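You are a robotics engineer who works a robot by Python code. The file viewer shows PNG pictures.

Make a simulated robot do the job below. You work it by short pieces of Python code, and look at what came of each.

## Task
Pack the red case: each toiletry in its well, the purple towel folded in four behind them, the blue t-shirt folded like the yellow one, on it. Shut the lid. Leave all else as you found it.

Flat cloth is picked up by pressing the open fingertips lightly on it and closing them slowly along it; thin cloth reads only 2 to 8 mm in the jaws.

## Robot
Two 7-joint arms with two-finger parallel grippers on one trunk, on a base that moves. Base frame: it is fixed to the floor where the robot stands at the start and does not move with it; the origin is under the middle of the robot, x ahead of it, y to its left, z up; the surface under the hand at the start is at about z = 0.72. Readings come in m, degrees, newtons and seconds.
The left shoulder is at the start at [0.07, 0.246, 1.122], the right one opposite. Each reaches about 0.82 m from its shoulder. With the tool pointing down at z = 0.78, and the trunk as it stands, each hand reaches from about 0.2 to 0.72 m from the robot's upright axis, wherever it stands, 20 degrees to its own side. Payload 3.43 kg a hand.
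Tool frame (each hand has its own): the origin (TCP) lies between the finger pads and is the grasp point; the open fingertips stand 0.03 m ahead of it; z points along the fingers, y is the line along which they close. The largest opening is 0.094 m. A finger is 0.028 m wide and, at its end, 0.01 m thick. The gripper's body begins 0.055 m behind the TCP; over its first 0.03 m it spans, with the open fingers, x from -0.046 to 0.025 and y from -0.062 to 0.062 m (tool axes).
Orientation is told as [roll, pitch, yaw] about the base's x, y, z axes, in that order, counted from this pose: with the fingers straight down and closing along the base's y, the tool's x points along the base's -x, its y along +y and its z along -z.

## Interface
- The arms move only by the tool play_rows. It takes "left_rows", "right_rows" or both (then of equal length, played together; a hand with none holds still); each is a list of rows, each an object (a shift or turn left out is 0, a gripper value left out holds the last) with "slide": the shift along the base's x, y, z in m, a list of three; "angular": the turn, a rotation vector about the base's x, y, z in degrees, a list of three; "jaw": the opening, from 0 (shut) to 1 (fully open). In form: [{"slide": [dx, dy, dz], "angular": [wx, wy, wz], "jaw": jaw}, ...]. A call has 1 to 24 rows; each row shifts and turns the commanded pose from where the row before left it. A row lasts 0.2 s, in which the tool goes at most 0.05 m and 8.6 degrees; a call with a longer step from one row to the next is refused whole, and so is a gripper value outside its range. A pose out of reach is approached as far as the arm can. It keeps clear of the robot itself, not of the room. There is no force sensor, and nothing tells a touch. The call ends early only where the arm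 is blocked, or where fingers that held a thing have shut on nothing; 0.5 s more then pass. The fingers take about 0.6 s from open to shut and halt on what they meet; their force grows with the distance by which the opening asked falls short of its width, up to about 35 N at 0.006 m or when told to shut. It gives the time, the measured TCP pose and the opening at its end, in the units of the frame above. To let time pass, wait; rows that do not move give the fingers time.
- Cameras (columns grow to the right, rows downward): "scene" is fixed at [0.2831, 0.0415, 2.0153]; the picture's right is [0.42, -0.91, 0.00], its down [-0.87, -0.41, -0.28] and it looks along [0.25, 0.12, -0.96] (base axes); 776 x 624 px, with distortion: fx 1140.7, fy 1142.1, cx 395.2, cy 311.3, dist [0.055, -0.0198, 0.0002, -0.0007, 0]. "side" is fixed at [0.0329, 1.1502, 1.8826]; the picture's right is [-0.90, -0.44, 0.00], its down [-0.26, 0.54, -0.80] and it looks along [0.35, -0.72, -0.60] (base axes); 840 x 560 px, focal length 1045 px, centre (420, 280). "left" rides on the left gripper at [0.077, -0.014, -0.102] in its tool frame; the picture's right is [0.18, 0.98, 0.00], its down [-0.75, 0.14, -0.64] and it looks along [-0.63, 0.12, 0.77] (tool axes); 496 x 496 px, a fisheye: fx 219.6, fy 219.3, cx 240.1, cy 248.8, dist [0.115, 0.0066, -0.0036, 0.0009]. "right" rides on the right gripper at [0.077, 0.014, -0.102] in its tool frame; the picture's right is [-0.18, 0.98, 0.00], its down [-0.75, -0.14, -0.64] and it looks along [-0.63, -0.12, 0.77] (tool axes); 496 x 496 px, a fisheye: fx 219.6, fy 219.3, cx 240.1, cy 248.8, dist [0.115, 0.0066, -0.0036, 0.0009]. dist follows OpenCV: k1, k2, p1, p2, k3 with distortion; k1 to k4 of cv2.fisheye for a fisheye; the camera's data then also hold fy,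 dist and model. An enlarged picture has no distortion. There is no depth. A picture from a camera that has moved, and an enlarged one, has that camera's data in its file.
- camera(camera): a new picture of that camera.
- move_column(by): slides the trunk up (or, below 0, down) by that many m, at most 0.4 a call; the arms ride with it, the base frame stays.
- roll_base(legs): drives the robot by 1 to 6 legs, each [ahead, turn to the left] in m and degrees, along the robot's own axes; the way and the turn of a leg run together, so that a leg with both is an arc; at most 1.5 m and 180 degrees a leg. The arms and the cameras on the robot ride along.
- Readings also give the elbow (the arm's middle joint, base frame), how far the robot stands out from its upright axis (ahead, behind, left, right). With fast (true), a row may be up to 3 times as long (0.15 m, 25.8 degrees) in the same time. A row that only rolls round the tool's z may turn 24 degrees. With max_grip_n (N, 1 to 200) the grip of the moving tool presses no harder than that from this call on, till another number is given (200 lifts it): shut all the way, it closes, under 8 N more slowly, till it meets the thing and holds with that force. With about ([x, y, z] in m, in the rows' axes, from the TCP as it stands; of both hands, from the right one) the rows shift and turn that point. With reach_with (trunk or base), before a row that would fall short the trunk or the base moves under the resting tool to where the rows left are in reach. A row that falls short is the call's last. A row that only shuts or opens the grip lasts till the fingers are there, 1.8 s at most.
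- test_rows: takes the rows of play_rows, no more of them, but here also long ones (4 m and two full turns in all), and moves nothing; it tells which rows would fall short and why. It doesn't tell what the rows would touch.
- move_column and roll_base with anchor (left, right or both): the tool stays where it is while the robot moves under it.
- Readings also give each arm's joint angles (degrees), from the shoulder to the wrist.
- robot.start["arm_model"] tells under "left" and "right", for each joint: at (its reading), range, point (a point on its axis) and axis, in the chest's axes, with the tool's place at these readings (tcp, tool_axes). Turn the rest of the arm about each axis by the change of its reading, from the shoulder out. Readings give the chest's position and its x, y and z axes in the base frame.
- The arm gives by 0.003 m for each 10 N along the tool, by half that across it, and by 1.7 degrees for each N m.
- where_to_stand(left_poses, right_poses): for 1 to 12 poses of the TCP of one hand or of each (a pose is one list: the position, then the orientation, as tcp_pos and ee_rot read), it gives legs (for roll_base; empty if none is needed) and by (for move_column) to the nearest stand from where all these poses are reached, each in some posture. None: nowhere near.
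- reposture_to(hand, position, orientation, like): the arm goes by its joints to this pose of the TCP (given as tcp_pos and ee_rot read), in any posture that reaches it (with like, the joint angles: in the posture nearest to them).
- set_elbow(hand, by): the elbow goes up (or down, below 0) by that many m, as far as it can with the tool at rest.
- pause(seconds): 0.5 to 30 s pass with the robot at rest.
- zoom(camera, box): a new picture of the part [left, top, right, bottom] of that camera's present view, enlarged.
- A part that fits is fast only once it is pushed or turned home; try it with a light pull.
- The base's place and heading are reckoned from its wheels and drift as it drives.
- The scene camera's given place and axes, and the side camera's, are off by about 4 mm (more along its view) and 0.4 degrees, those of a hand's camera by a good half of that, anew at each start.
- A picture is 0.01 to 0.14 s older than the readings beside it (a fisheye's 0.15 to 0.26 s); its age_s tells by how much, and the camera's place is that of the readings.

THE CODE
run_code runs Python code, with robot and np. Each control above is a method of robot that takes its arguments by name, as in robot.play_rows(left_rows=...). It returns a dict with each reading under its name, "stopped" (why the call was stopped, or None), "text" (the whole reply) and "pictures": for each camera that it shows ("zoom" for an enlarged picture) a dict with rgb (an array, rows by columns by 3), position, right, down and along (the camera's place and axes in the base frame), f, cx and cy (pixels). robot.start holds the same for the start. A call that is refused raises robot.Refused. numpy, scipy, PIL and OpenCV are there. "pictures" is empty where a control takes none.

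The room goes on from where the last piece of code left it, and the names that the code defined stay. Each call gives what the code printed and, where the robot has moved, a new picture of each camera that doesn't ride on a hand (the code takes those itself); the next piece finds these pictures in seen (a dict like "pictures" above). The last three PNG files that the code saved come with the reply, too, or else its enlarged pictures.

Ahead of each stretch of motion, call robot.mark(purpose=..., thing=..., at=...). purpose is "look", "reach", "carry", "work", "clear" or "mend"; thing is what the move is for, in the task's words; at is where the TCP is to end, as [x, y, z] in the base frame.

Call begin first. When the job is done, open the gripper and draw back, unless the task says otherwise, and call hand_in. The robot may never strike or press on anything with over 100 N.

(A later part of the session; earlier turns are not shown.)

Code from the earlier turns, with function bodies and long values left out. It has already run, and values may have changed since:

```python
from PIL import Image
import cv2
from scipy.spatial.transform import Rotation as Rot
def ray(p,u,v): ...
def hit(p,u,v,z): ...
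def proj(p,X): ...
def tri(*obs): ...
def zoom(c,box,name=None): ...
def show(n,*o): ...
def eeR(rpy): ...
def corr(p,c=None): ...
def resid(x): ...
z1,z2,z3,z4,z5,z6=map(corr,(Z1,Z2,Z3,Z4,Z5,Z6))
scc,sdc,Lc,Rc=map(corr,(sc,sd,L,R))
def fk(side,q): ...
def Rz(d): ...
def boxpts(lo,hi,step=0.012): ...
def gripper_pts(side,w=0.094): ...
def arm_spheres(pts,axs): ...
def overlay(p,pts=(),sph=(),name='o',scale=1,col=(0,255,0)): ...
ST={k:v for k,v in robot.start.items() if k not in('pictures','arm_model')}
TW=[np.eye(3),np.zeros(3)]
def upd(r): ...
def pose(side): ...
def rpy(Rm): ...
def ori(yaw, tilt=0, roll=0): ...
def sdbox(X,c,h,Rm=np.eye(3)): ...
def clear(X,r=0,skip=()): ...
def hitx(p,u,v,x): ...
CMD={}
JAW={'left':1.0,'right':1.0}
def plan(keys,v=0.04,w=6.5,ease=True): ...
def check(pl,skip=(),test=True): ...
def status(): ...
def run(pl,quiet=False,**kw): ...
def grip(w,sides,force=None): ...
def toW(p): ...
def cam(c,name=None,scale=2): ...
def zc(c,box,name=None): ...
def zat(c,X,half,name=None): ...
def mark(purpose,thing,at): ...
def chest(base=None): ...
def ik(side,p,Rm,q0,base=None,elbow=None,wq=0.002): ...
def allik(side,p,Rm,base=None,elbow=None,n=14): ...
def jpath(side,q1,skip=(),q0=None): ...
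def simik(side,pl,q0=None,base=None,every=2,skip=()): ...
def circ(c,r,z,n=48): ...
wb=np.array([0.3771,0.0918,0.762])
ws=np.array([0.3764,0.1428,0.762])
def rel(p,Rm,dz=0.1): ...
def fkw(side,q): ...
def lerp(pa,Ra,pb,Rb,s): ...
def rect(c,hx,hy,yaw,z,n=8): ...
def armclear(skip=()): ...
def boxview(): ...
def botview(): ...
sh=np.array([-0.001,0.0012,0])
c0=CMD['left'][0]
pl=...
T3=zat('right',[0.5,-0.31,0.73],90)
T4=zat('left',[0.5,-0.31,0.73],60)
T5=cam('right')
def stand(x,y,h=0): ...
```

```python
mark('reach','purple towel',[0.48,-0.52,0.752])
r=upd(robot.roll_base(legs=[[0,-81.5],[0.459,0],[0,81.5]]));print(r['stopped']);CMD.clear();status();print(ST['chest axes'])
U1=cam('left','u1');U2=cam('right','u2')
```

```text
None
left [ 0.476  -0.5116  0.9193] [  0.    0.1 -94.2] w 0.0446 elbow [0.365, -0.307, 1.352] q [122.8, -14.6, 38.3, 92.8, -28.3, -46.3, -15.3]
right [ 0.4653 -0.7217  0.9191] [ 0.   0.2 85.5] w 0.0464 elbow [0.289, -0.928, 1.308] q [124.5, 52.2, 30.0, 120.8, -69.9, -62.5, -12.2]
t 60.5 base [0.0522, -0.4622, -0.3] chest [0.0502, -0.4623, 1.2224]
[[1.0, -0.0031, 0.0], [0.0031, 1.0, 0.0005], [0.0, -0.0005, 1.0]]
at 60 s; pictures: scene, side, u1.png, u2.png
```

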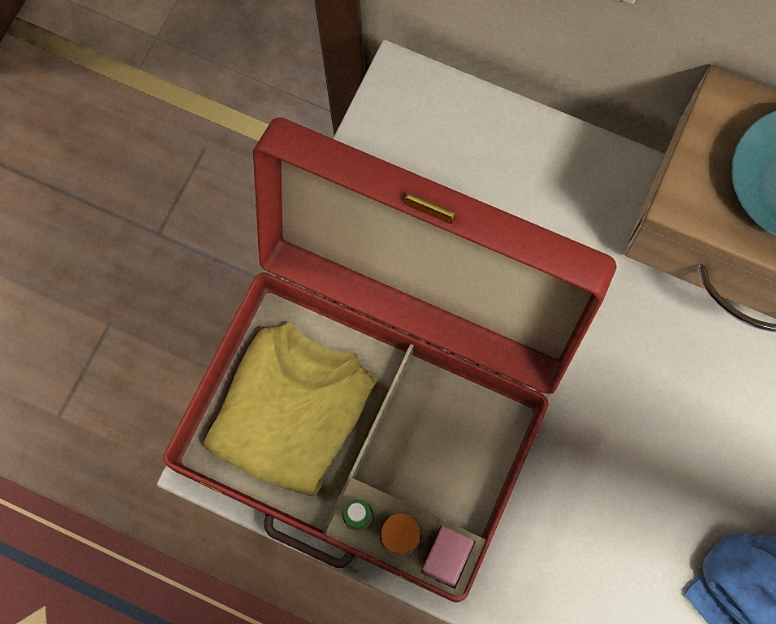

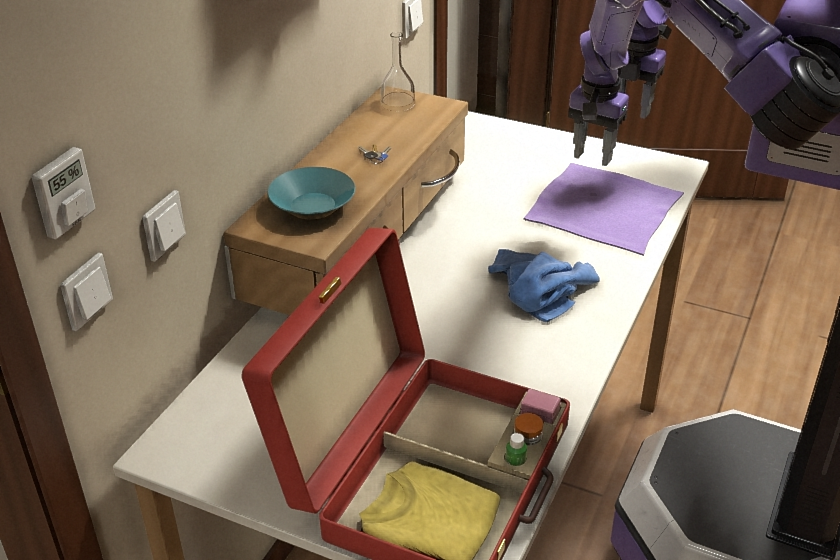

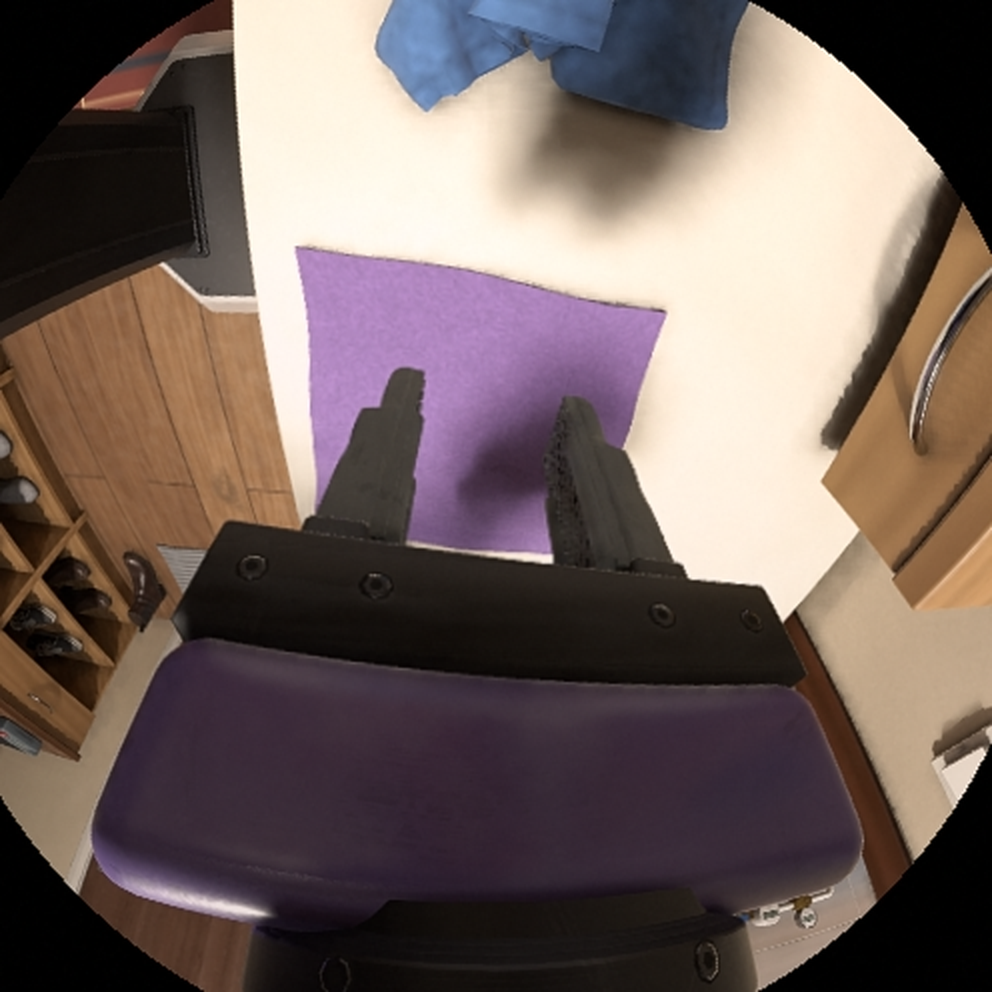

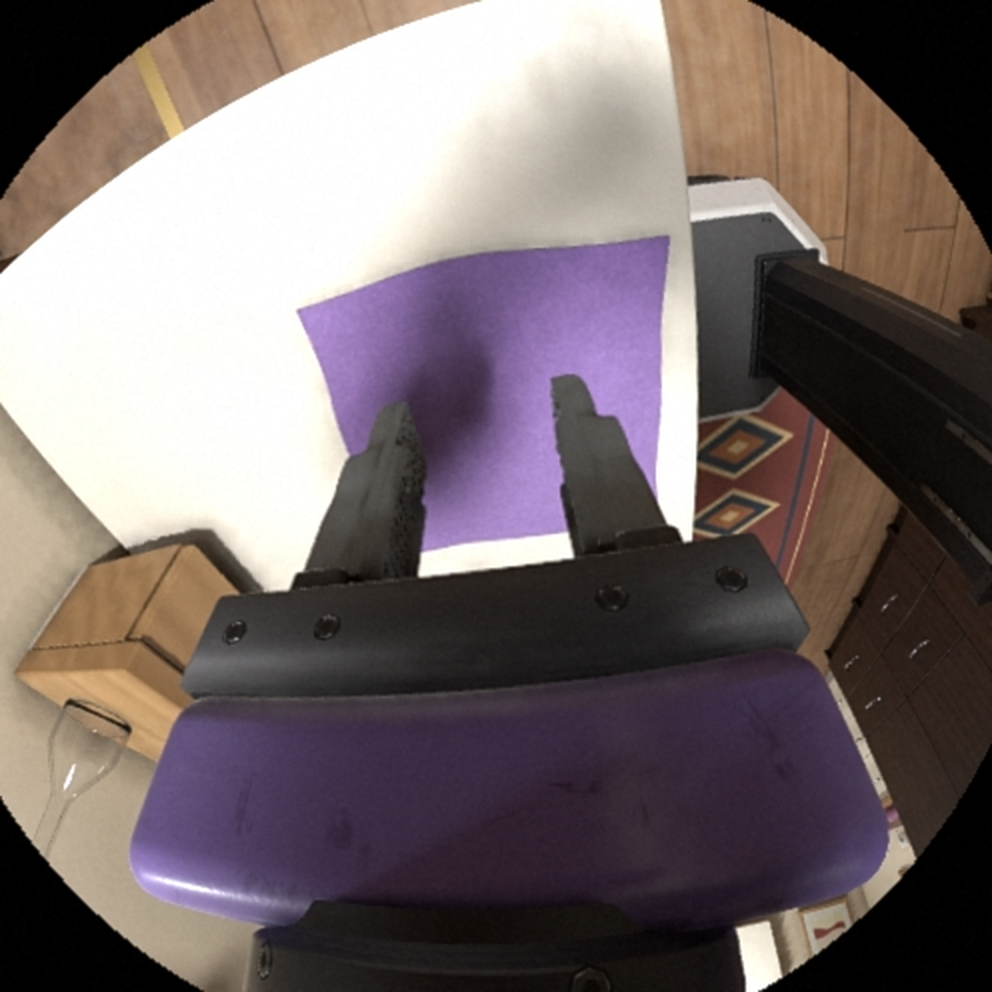

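```python
def ortho(p,box,z=0.725,res=0.0005,name=None,grid=0.05,pts=()):
    x0,x1,y0,y1=box;xs=np.arange(x1,x0,-res);ys=np.arange(y1,y0,-res)
    Yg,Xg=np.meshgrid(ys,xs);X=np.c_[Xg.ravel(),Yg.ravel(),np.full(Xg.size,z)]
    uv=proj(p,X).astype(np.float32)
    im=cv2.remap(np.ascontiguousarray(p['rgb']),uv[:,0].reshape(Xg.shape),uv[:,1].reshape(Xg.shape),cv2.INTER_CUBIC)
    im=np.ascontiguousarray(im)
    if grid:
        ov=im.copy()
        for x in np.arange(np.ceil(x0/grid)*grid,x1,grid): r=int(round((x1-x)/res));cv2.line(ov,(0,r),(im.shape[1],r),(255,40,40),1)
        for y in np.arange(np.ceil(y0/grid)*grid,y1,grid): c=int(round((y1-y)/res));cv2.line(ov,(c,0),(c,im.shape[0]),(255,40,40),1)
        im=cv2.addWeighted(ov,0.35,im,0.65,0)
        for x in np.arange(np.ceil(x0/grid)*grid,x1,grid): cv2.putText(im,'%.2f'%x,(2,int((x1-x)/res)-2),0,0.42,(200,0,0),1,cv2.LINE_AA)
        for y in np.arange(np.ceil(y0/grid)*grid,y1,grid): cv2.putText(im,'%.2f'%y,(int((y1-y)/res)+2,12),0,0.42,(200,0,0),1,cv2.LINE_AA)
    for q in pts: cv2.drawMarker(im,(int((y1-q[1])/res),int((x1-q[0])/res)),(0,200,0),cv2.MARKER_CROSS,12,1)
    if name: Image.fromarray(im).save(name+'.png')
    return im
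V1=zc('side',[515,130,695,265],'v1')
for n,X in [('a',hit(U1,666/2,312/2,0.725)),('b',hit(U1,295/2,246/2,0.725)),('c',hit(U2,669/2,236/2,0.725)),('d',hit(U2,298/2,310/2,0.725))]: print(n,X)
for n,(u,v) in dict(a=(98,329),b=(547,464),c=(696,233),d=(274,122)).items(): print('side',n,hit(z5,u,v,0.725))
V2=zat('side',pose('left')[0],28);p,Rm=pose('left');h=ST['left_width']/2
overlay(V2,np.array([[x,y,.03] for x in(-.014,.014) for y in (-h-.01,-h,h,h+.01)])@Rm.T+p,name='o2')
print('table edge',[hit(U1,u/2,v/2,0.72) for u,v in[(233,20),(258,310),(293,500)]],[hit(U2,u/2,v/2,0.72) for u,v in[(662,5),(692,230),(695,500)]])
print('table edge side',[hit(sdc,u,v,0.72) for u,v in[(708,162),(620,352)]])
```

```text
a [ 0.5996 -0.5033  0.725 ]
b [ 0.3508 -0.487   0.725 ]
c [ 0.3394 -0.737   0.725 ]
d [ 0.5881 -0.7525  0.725 ]
side a [ 0.6116 -0.4999  0.725 ]
side b [ 0.3605 -0.4813  0.725 ]
side c [ 0.3476 -0.7293  0.725 ]
side d [ 0.5979 -0.7442  0.725 ]
table edge [array([ 0.3141, -0.3515,  0.72  ]), array([ 0.3173, -0.5324,  0.72  ]), array([ 0.3192, -0.7088,  0.72  ])] [array([ 0.3238, -0.8709,  0.72  ]), array([ 0.3215, -0.7374,  0.72  ]), array([ 0.3173, -0.5003,  0.72  ])]
table edge side [array([ 0.333 , -0.8805,  0.72  ]), array([ 0.3191, -0.1956,  0.72  ])]
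at 60 s; pictures: v1.png, o2.png
```

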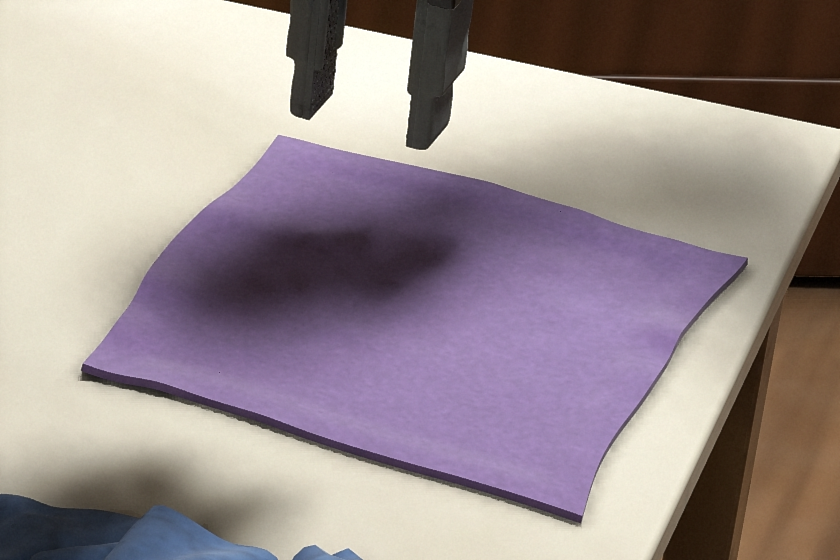

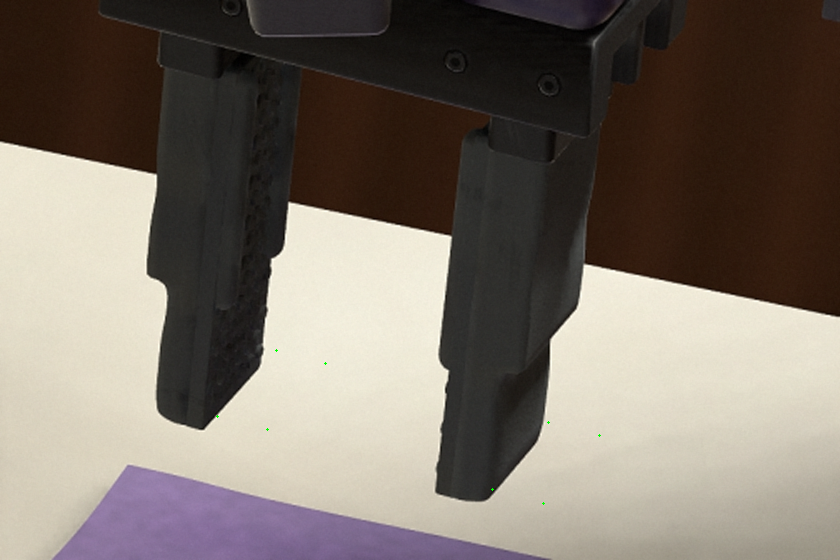

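```python
def refit(A,B):
    A=np.array(A)[:,:2];B=np.array(B)[:,:2];a=A-A.mean(0);b=B-B.mean(0)
    th=np.arctan2((a[:,0]*b[:,1]-a[:,1]*b[:,0]).sum(),(a*b).sum());Rm=Rz(np.degrees(th));t=np.r_[B.mean(0),0]-Rm@np.r_[A.mean(0),0]
    TW[0]=Rm@TW[0];TW[1]=Rm@TW[1]+t;CMD.clear();print('rot',np.degrees(th),'res',(A@Rm[:2,:2].T+t[:2]-B).round(4).tolist())
refit([[0.5996,-0.5033],[0.3508,-0.487],[0.3394,-0.737],[0.5881,-0.7525]],[[0.6116,-0.4999],[0.3605,-0.4813],[0.3476,-0.7293],[0.5979,-0.7442]])
status()
U1=cam('left');U2=cam('right')
box=(0.31,0.66,-0.79,-0.44)
Image.fromarray(np.hstack([ortho(U1,box,res=0.0006),ortho(U2,box,res=0.0006),ortho(V1,box,res=0.0006)])).save('o1.png')
```

```text
rot -0.31439362403343146 res [[-0.0014, 0.0022], [0.001, 0.0012], [0.0011, -0.0007], [-0.0006, -0.0027]]
left [ 0.4865 -0.5054  0.9193] [  0.    0.1 -94.5] w 0.0446 elbow [0.365, -0.307, 1.352] q [122.8, -14.6, 38.3, 92.8, -28.3, -46.3, -15.3]
right [ 0.4747 -0.7154  0.9191] [ 0.   0.2 85.2] w 0.0464 elbow [0.289, -0.928, 1.308] q [124.5, 52.2, 30.0, 120.8, -69.9, -62.5, -12.2]
t 60.5 base [0.0522, -0.4622, -0.3] chest [0.0502, -0.4623, 1.2224]
at 60 s; pictures: o1.png
```

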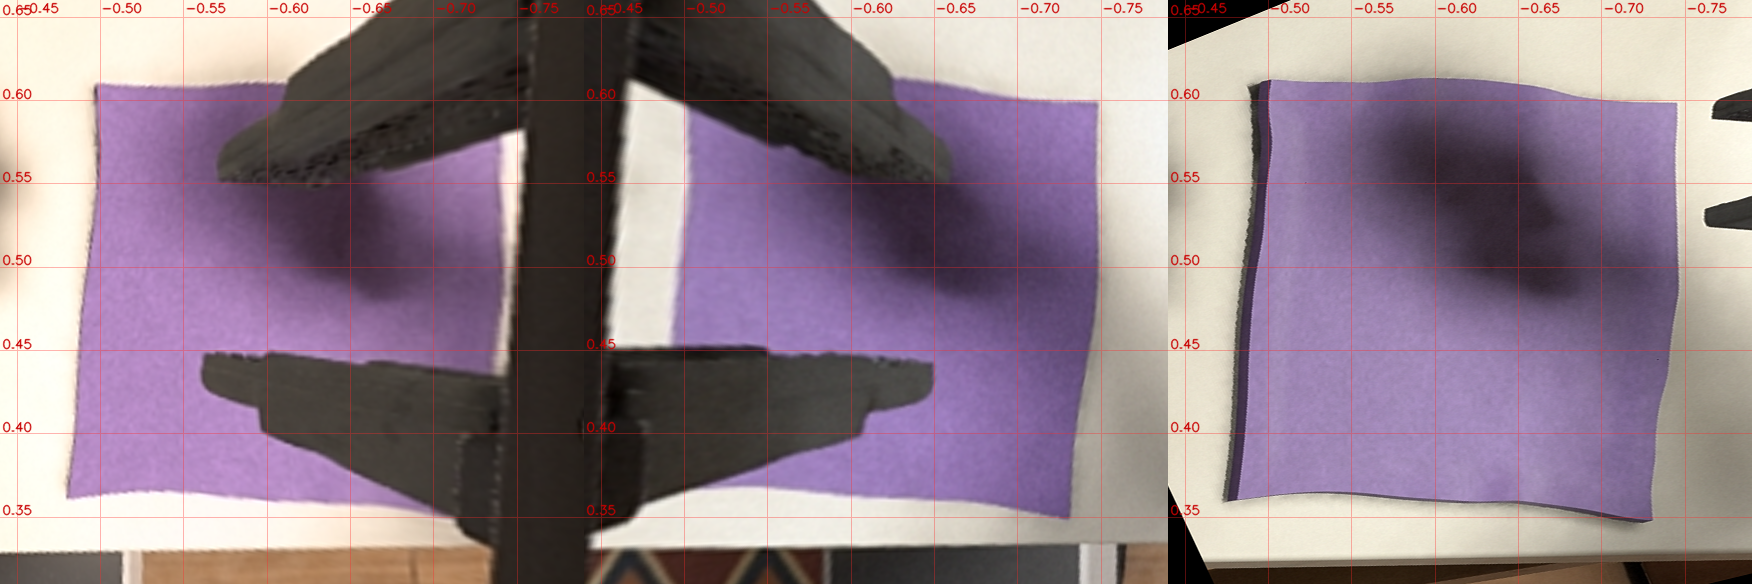

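```python
tL=np.array([0.4865,-0.530,0.752]);tR=np.array([0.477,-0.703,0.752])
mark('reach','purple towel',tL)
RL=ori(-93.3);RR=ori(86.7)
pl=plan([{'left':(tL+[0,0,0.025],RL,0.044),'right':(tR+[0,0,0.025],RR,0.044)},{'left':(tL,),'right':(tR,),'n':3}]);check(pl)
run(pl)
V2=zat('side',[0.48,-0.6,0.74],50,'v2');U1=zat('left',tL-[0,0,0.03],110,'u1')
```

```text
left N 8 min clear (0.002, 'table', 8)
right N 8 min clear (0.002, 'table', 8)
every row is in reach
left err [-0.0003  0.      0.0018] ang 0.22 w 0.0419
right err [-0.0004 -0.      0.0019] ang 0.22 w 0.0434
left [ 0.4862 -0.53    0.7538] [  0.    0.2 -93.2] w 0.0419 elbow [0.393, -0.308, 1.174] q [84.6, -14.4, 41.6, 67.2, -59.9, -52.8, -1.6]
right [ 0.4766 -0.703   0.7539] [-0.1  0.2 86.7] w 0.0434 elbow [0.359, -0.873, 1.217] q [94.7, 37.6, 32.7, 101.0, -88.4, -42.0, -10.2]
t 62.6 base [0.0522, -0.4622, -0.3] chest [0.0493, -0.4615, 1.2223]
at 63 s; pictures: scene, side, v2.png, u1.png
```

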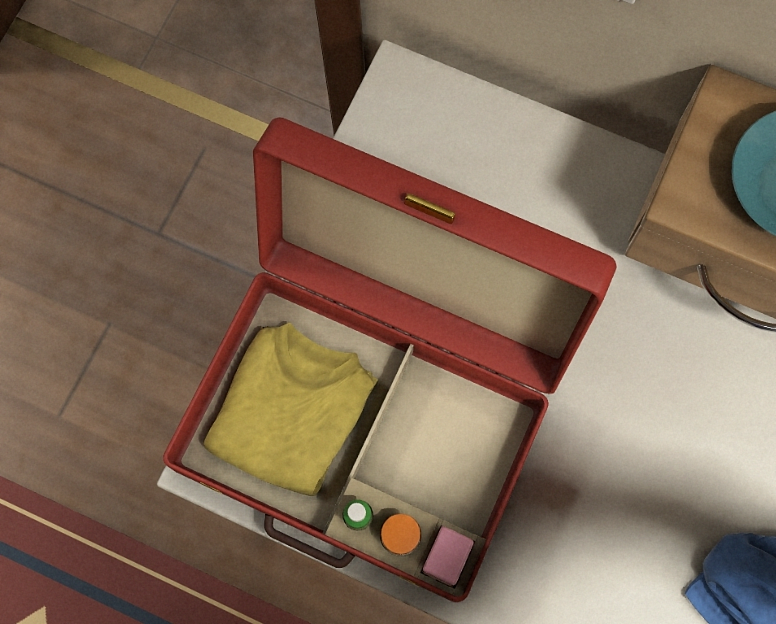

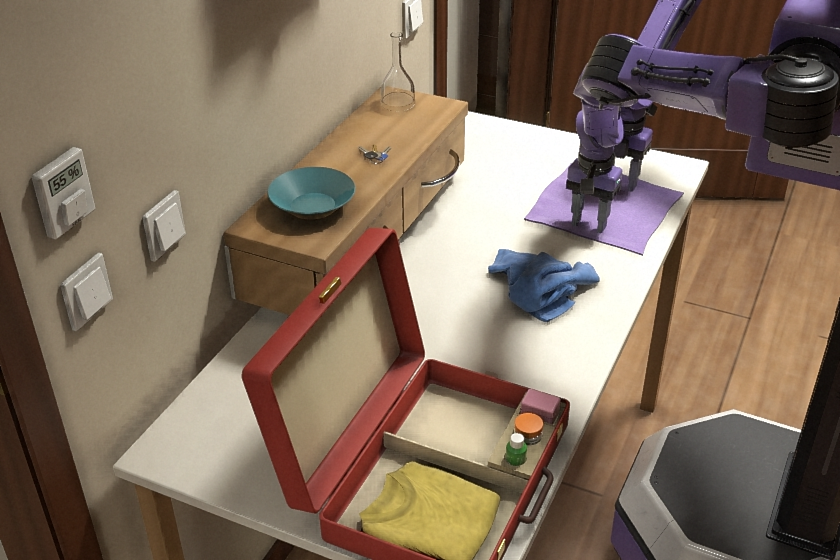

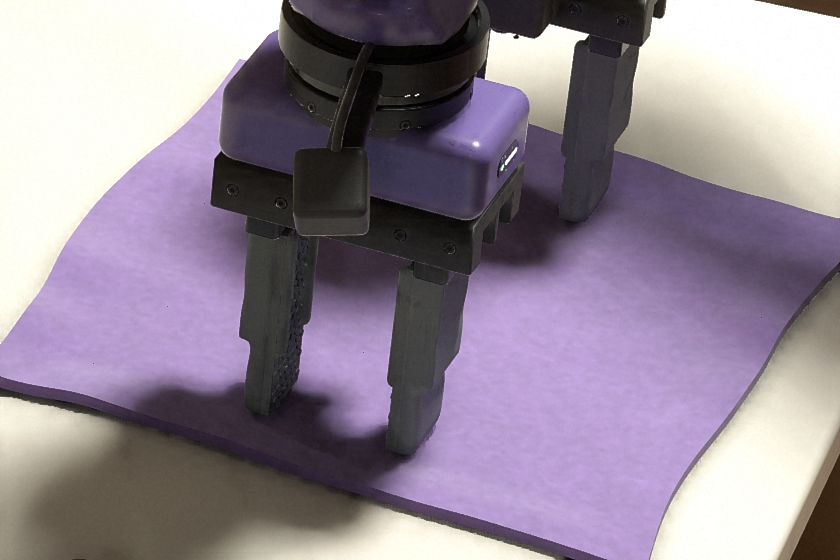

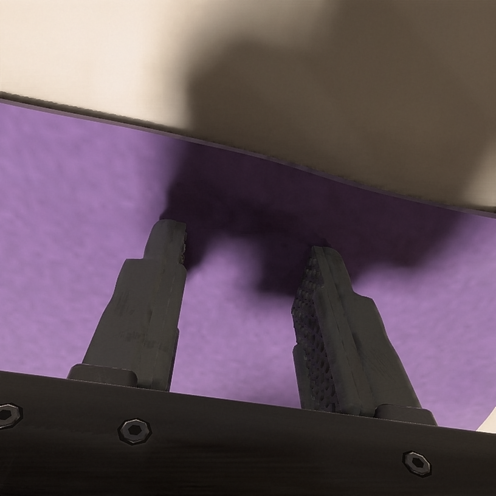

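```python
def pinch(sides,n=8,force=25,hold=2,move=None):
    rows={}
    for s in sides:
        j0=JAW[s];mv=TW[0].T@np.array(move[s],float)/n if move and s in move else np.zeros(3)
        rows[s+'_rows']=[{'jaw':float(j0*(1-(i+1)/n)),'slide':mv.tolist()} for i in range(n)]+[{'jaw':0.0}]*hold
    r=upd(robot.play_rows(**rows,max_grip_n=force))
    for s in sides:
        JAW[s]=0.0
        if move and s in move: CMD[s]=(CMD[s][0]+np.array(move[s]),CMD[s][1])
    print('pinch',r['stopped'],[(ST[s+'_width'],pose(s)[0]) for s in sides])
mark('work','purple towel',tL)
pinch(['left','right'])
V2=zat('side',[0.48,-0.6,0.74],55,'v2');U1=zat('left',tL-[0,0,0.03],110,'u1');U2=zat('right',tR-[0,0,0.03],110,'u2')
```

```text
pinch None [(0.0046, array([ 0.4866, -0.53  ,  0.7538])), (0.005, array([ 0.4769, -0.7025,  0.7542]))]
at 67 s; pictures: scene, side, v2.png, u1.png, u2.png
```

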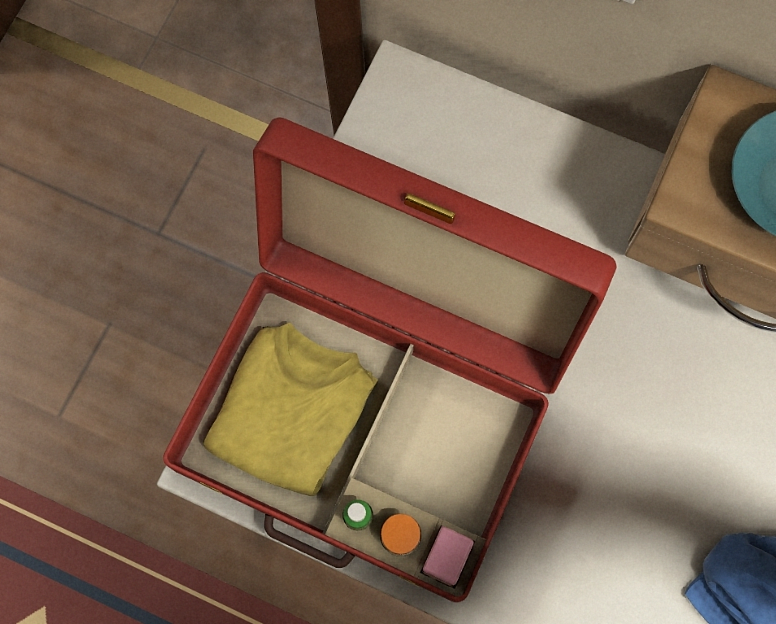

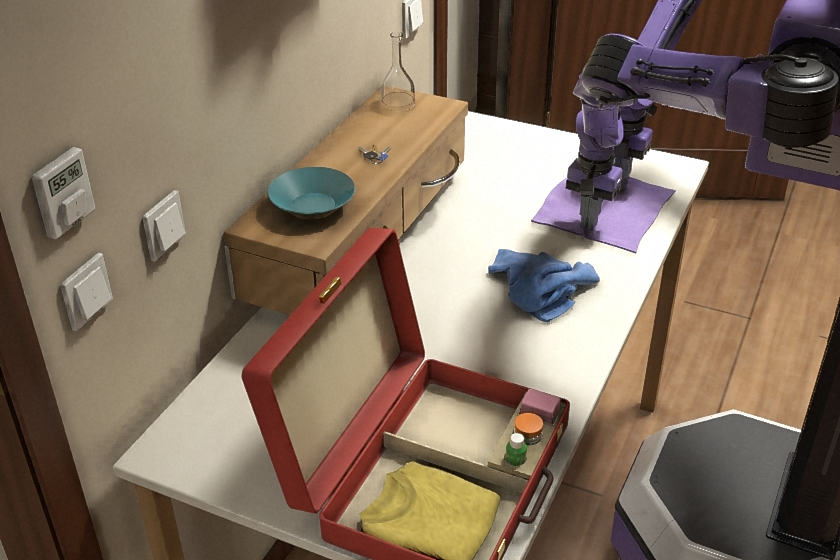

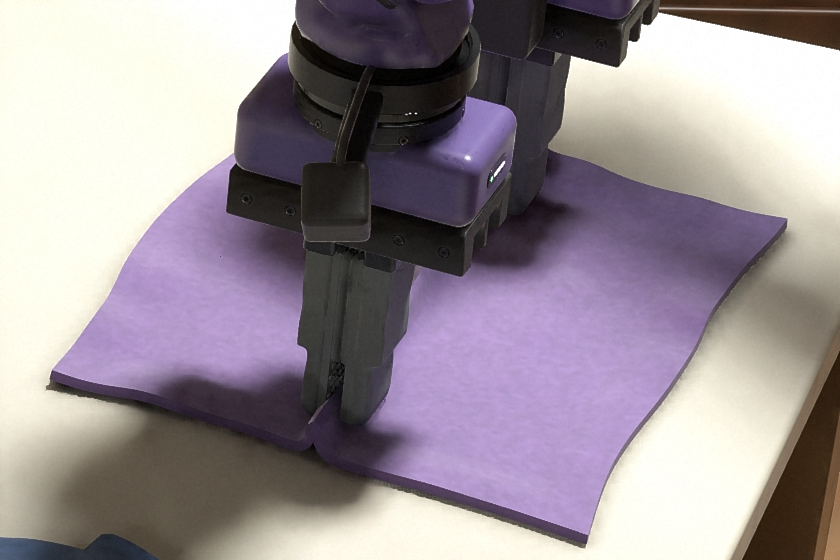

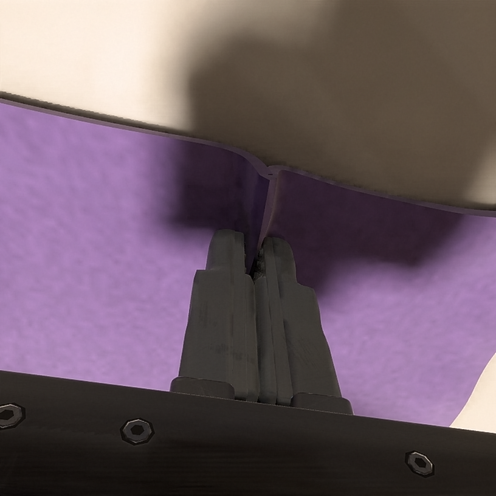

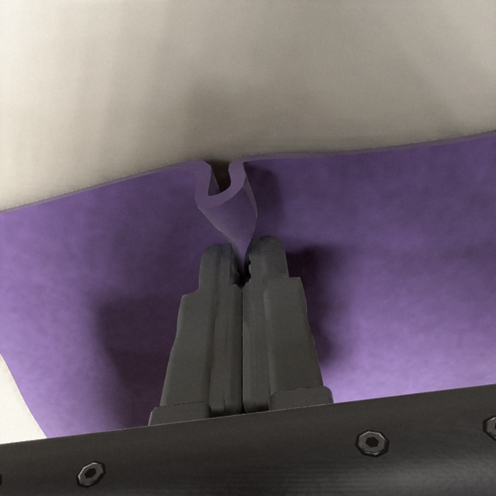

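```python
mark('work','purple towel',tL+[0,0,0.115])
run(plan([{'left':(tL+[0,0,0.115],),'right':(tR+[0,0,0.115],)}],v=0.02))
V2=zat('side',[0.48,-0.6,0.78],60,'v2');U1=cam('left','u1');U2=cam('right','u2')
```

```text
left err [-0.0001 -0.0001  0.0006] ang 0.13 w 0.0046
right err [-0.0002  0.0002  0.0001] ang 0.1 w 0.0046
left [ 0.4864 -0.5301  0.8676] [  0.1   0.  -93.2] w 0.0046 elbow [0.401, -0.283, 1.265] q [102.6, -8.8, 48.5, 84.0, -52.6, -58.2, 2.8]
right [ 0.4768 -0.7028  0.8671] [ 0.1  0.  86.7] w 0.0046 elbow [0.32, -0.909, 1.285] q [114.1, 46.7, 31.7, 115.9, -76.7, -55.0, -11.5]
t 68.3 base [0.0522, -0.4622, -0.3] chest [0.0503, -0.4619, 1.2226]
at 69 s; pictures: scene, side, v2.png, u1.png, u2.png
```

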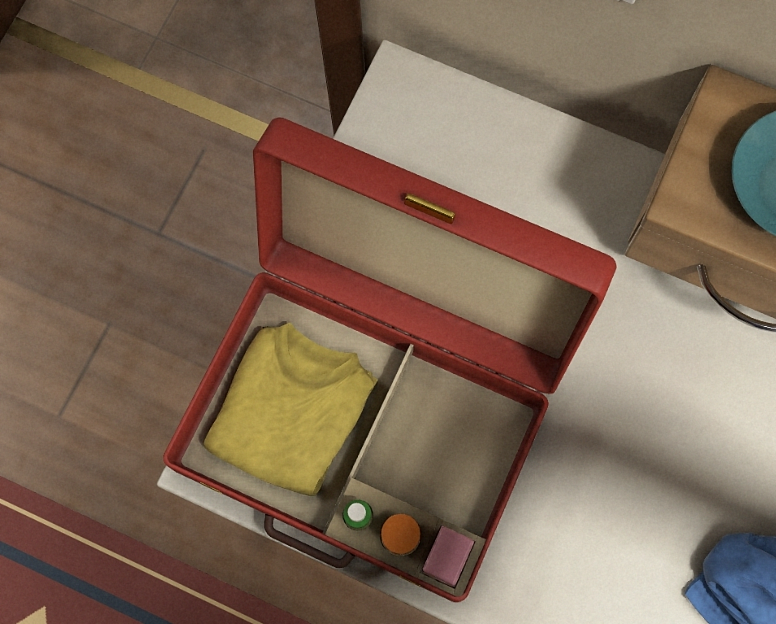

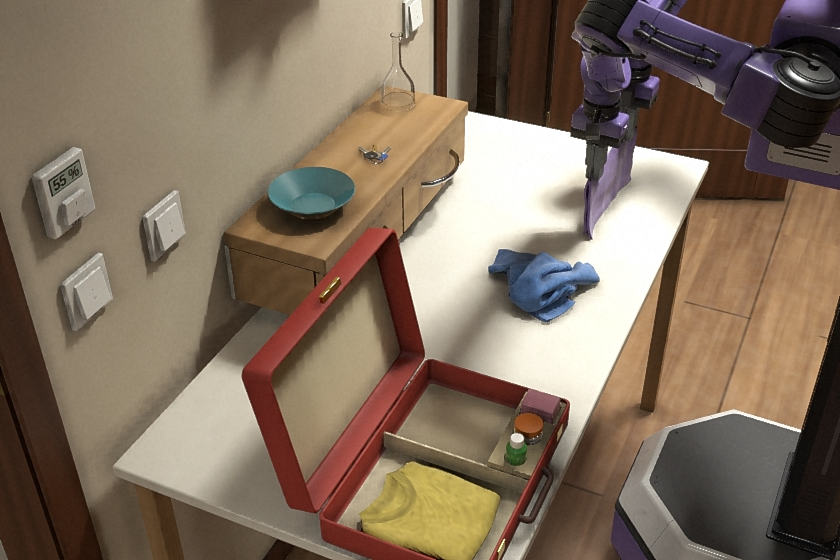

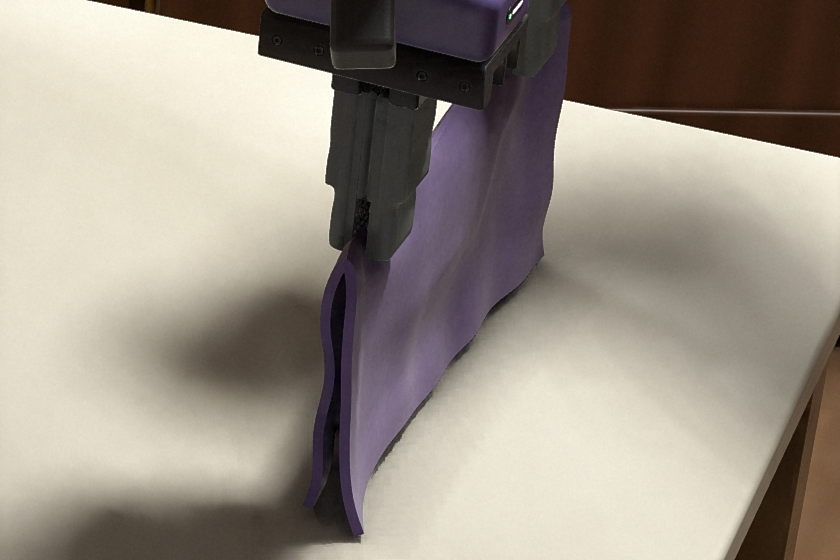

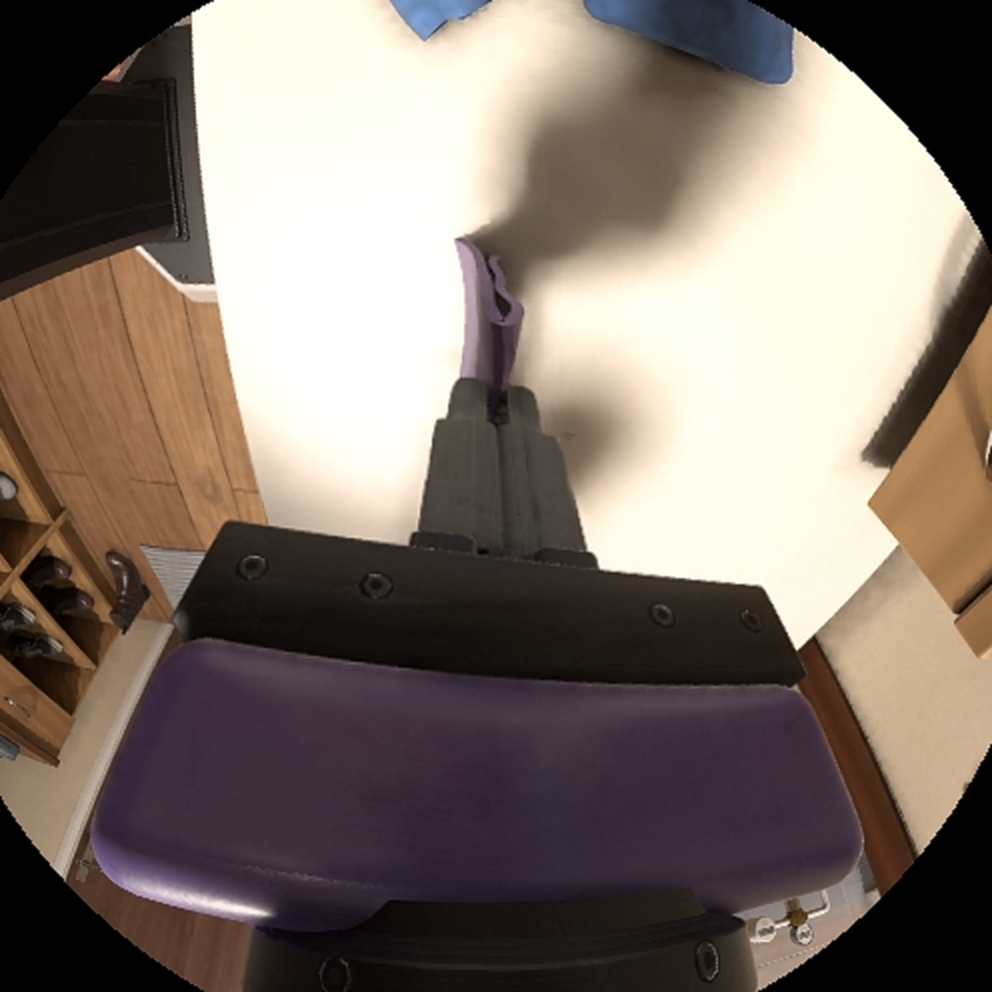

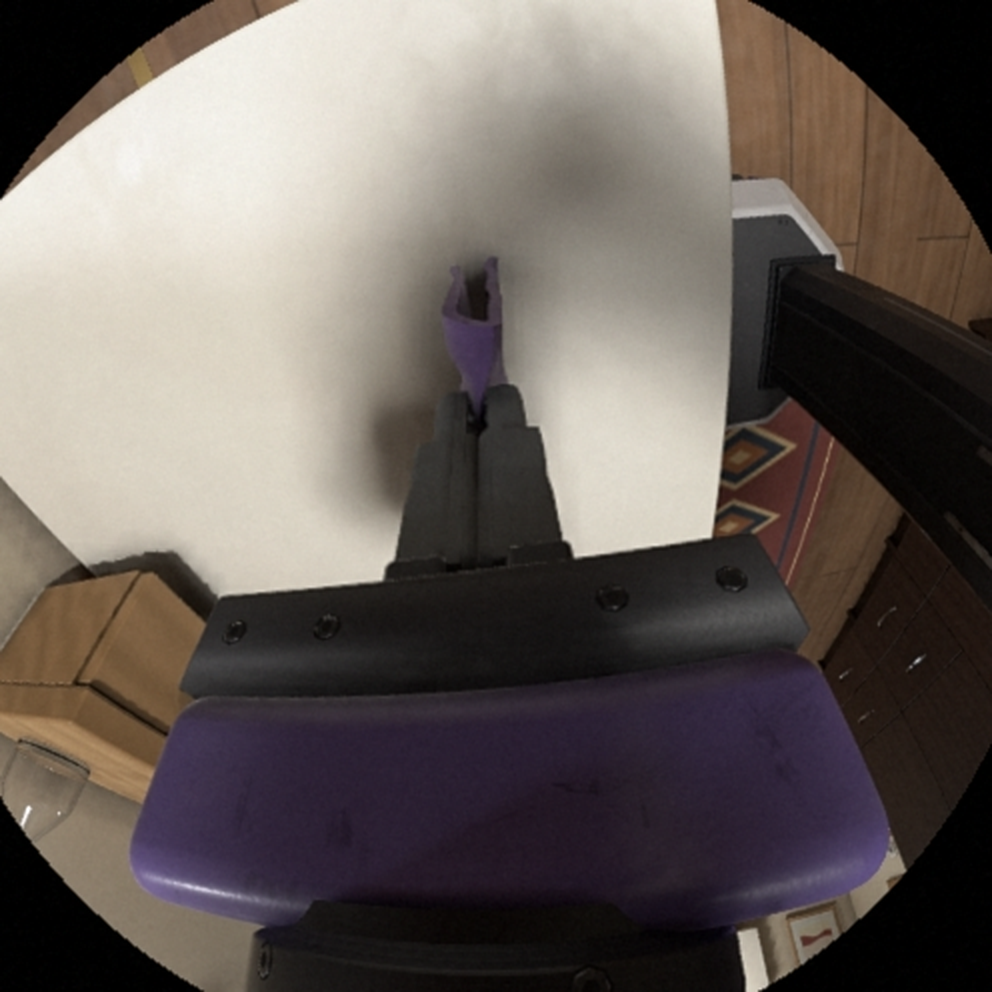

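```python
def Ry(d): return Rot.from_euler('y',d,degrees=True).as_matrix()
def Rx(d): return Rot.from_euler('x',d,degrees=True).as_matrix()
def tip(p,Rm,jaw=None): return (np.array(p,float)-Rm@[0,0,0.03],Rm,jaw)
yL,yR=-0.530,-0.7033
keys=[]
for x,z,tl_,n in [(0.525,0.846,0,3),(0.50,0.835,-5,2),(0.465,0.815,-14,2),(0.425,0.78,-28,2.5),(0.398,0.748,-38,2),(0.385,0.735,-42,2)]:
    keys.append({'left':tip([x,yL,z],Ry(tl_)@ori(-90)),'right':tip([x,yR,z],Ry(tl_)@ori(90)),'n':n})
pl=plan(keys);check(pl);simik('left',pl,every=4);simik('right',pl,every=4);
```

```text
left N 14 min clear (0.0083, 'table', 14)
right N 14 min clear (0.0083, 'table', 14)
every row is in reach
0 [ 0.486 -0.53   0.867] [102.  -9.  48.  84. -53. -58.   3.] 0.0 [ 0.42 -0.28  1.26] (0.242, 'table')
4 [ 0.518 -0.53   0.873] [102.  -9.  49.  78. -51. -60.   2.] 0.0 [ 0.42 -0.28  1.26] (0.2372, 'shelf')
8 [ 0.444 -0.53   0.835] [111. -23.  39.  97. -83. -45.  44.] 0.0 [ 0.39 -0.34  1.29] (0.2031, 'table')
12 [ 0.379 -0.53   0.771] [  82.  -23.   39.   97. -111.  -88.   82.] 0.0 [ 0.39 -0.34  1.17] (0.1177, 'table')
14 [ 0.365 -0.53   0.757] [  76.  -23.   38.   94. -113.  -96.   86.] 0.0 [ 0.38 -0.34  1.14] (0.1021, 'table')
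0 [ 0.477 -0.703  0.867] [114.  47.  32. 116. -77. -55. -12.] 0.0 [ 0.33 -0.9   1.29] (0.242, 'table')
4 [ 0.518 -0.703  0.873] [112.  44.  35. 109. -72. -56. -20.] 0.0 [ 0.34 -0.89  1.28] (0.2374, 'shelf')
8 [ 0.444 -0.703  0.835] [ 104.   58.   32.  128. -125.  -56.   16.] 0.0 [ 0.3  -0.94  1.24] (0.2031, 'table')
12 [ 0.379 -0.703  0.771] [  92.   26.    9.  128. -164.  -83.   90.] 0.0 [ 0.39 -0.82  1.2 ] (0.1176, 'table')
14 [ 0.365 -0.703  0.757] [  86.   25.   10.  125. -164.  -92.   95.] 0.0 [ 0.39 -0.82  1.17] (0.1021, 'table')
at 70 s; pictures: scene, side
```

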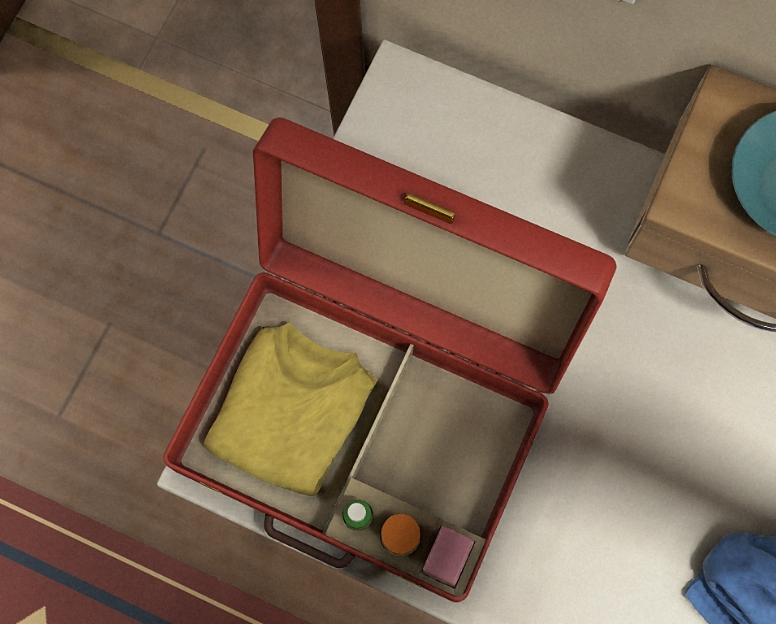

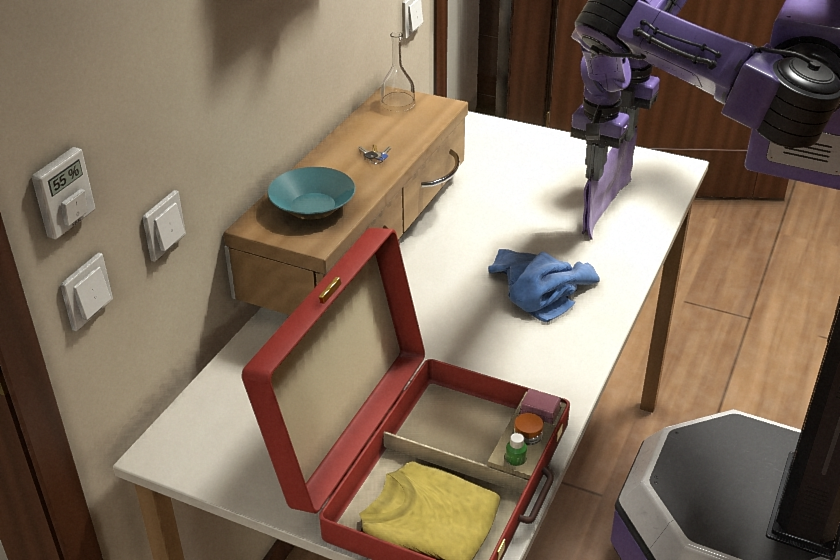

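```python
keys=[]
for x,z,tl_,n in [(0.545,0.845,0,3.5),(0.52,0.834,-3,2),(0.485,0.814,-9,2),(0.445,0.778,-17,2.5),(0.418,0.746,-23,2),(0.405,0.7325,-25,2)]:
    keys.append({'left':tip([x,yL,z],Ry(tl_)@ori(-90)),'right':tip([x,yR,z],Ry(tl_)@ori(90)),'n':n})
pl=plan(keys);check(pl)
mark('work','purple towel',keys[-1]['left'][0])
run(pl)
V2=zat('side',[0.46,-0.6,0.74],55,'v2');U1=cam('left','u1');U2=cam('right','u2')
```

```text
left N 14 min clear (0.0083, 'table', 14)
right N 14 min clear (0.0083, 'table', 14)
every row is in reach
left err [-0.0001 -0.0001  0.    ] ang 0.38 w 0.0045
right err [0.0001 0.0005 0.0001] ang 0.23 w 0.0045
left [ 0.3922 -0.5301  0.7597] [ 24.7   0.1 -90.2] w 0.0045 elbow [0.387, -0.323, 1.175] q [84.3, -17.5, 41.9, 94.2, -107.4, -70.5, 64.4]
right [ 0.3924 -0.7028  0.7598] [-25.2   0.   89.9] w 0.0045 elbow [0.293, -0.938, 1.179] q [83.8, 55.2, 32.5, 125.1, -156.5, -61.4, 40.8]
t 73.7 base [0.0522, -0.4622, -0.3] chest [0.0503, -0.4617, 1.2233]
at 74 s; pictures: scene, side, v2.png, u1.png, u2.png
```

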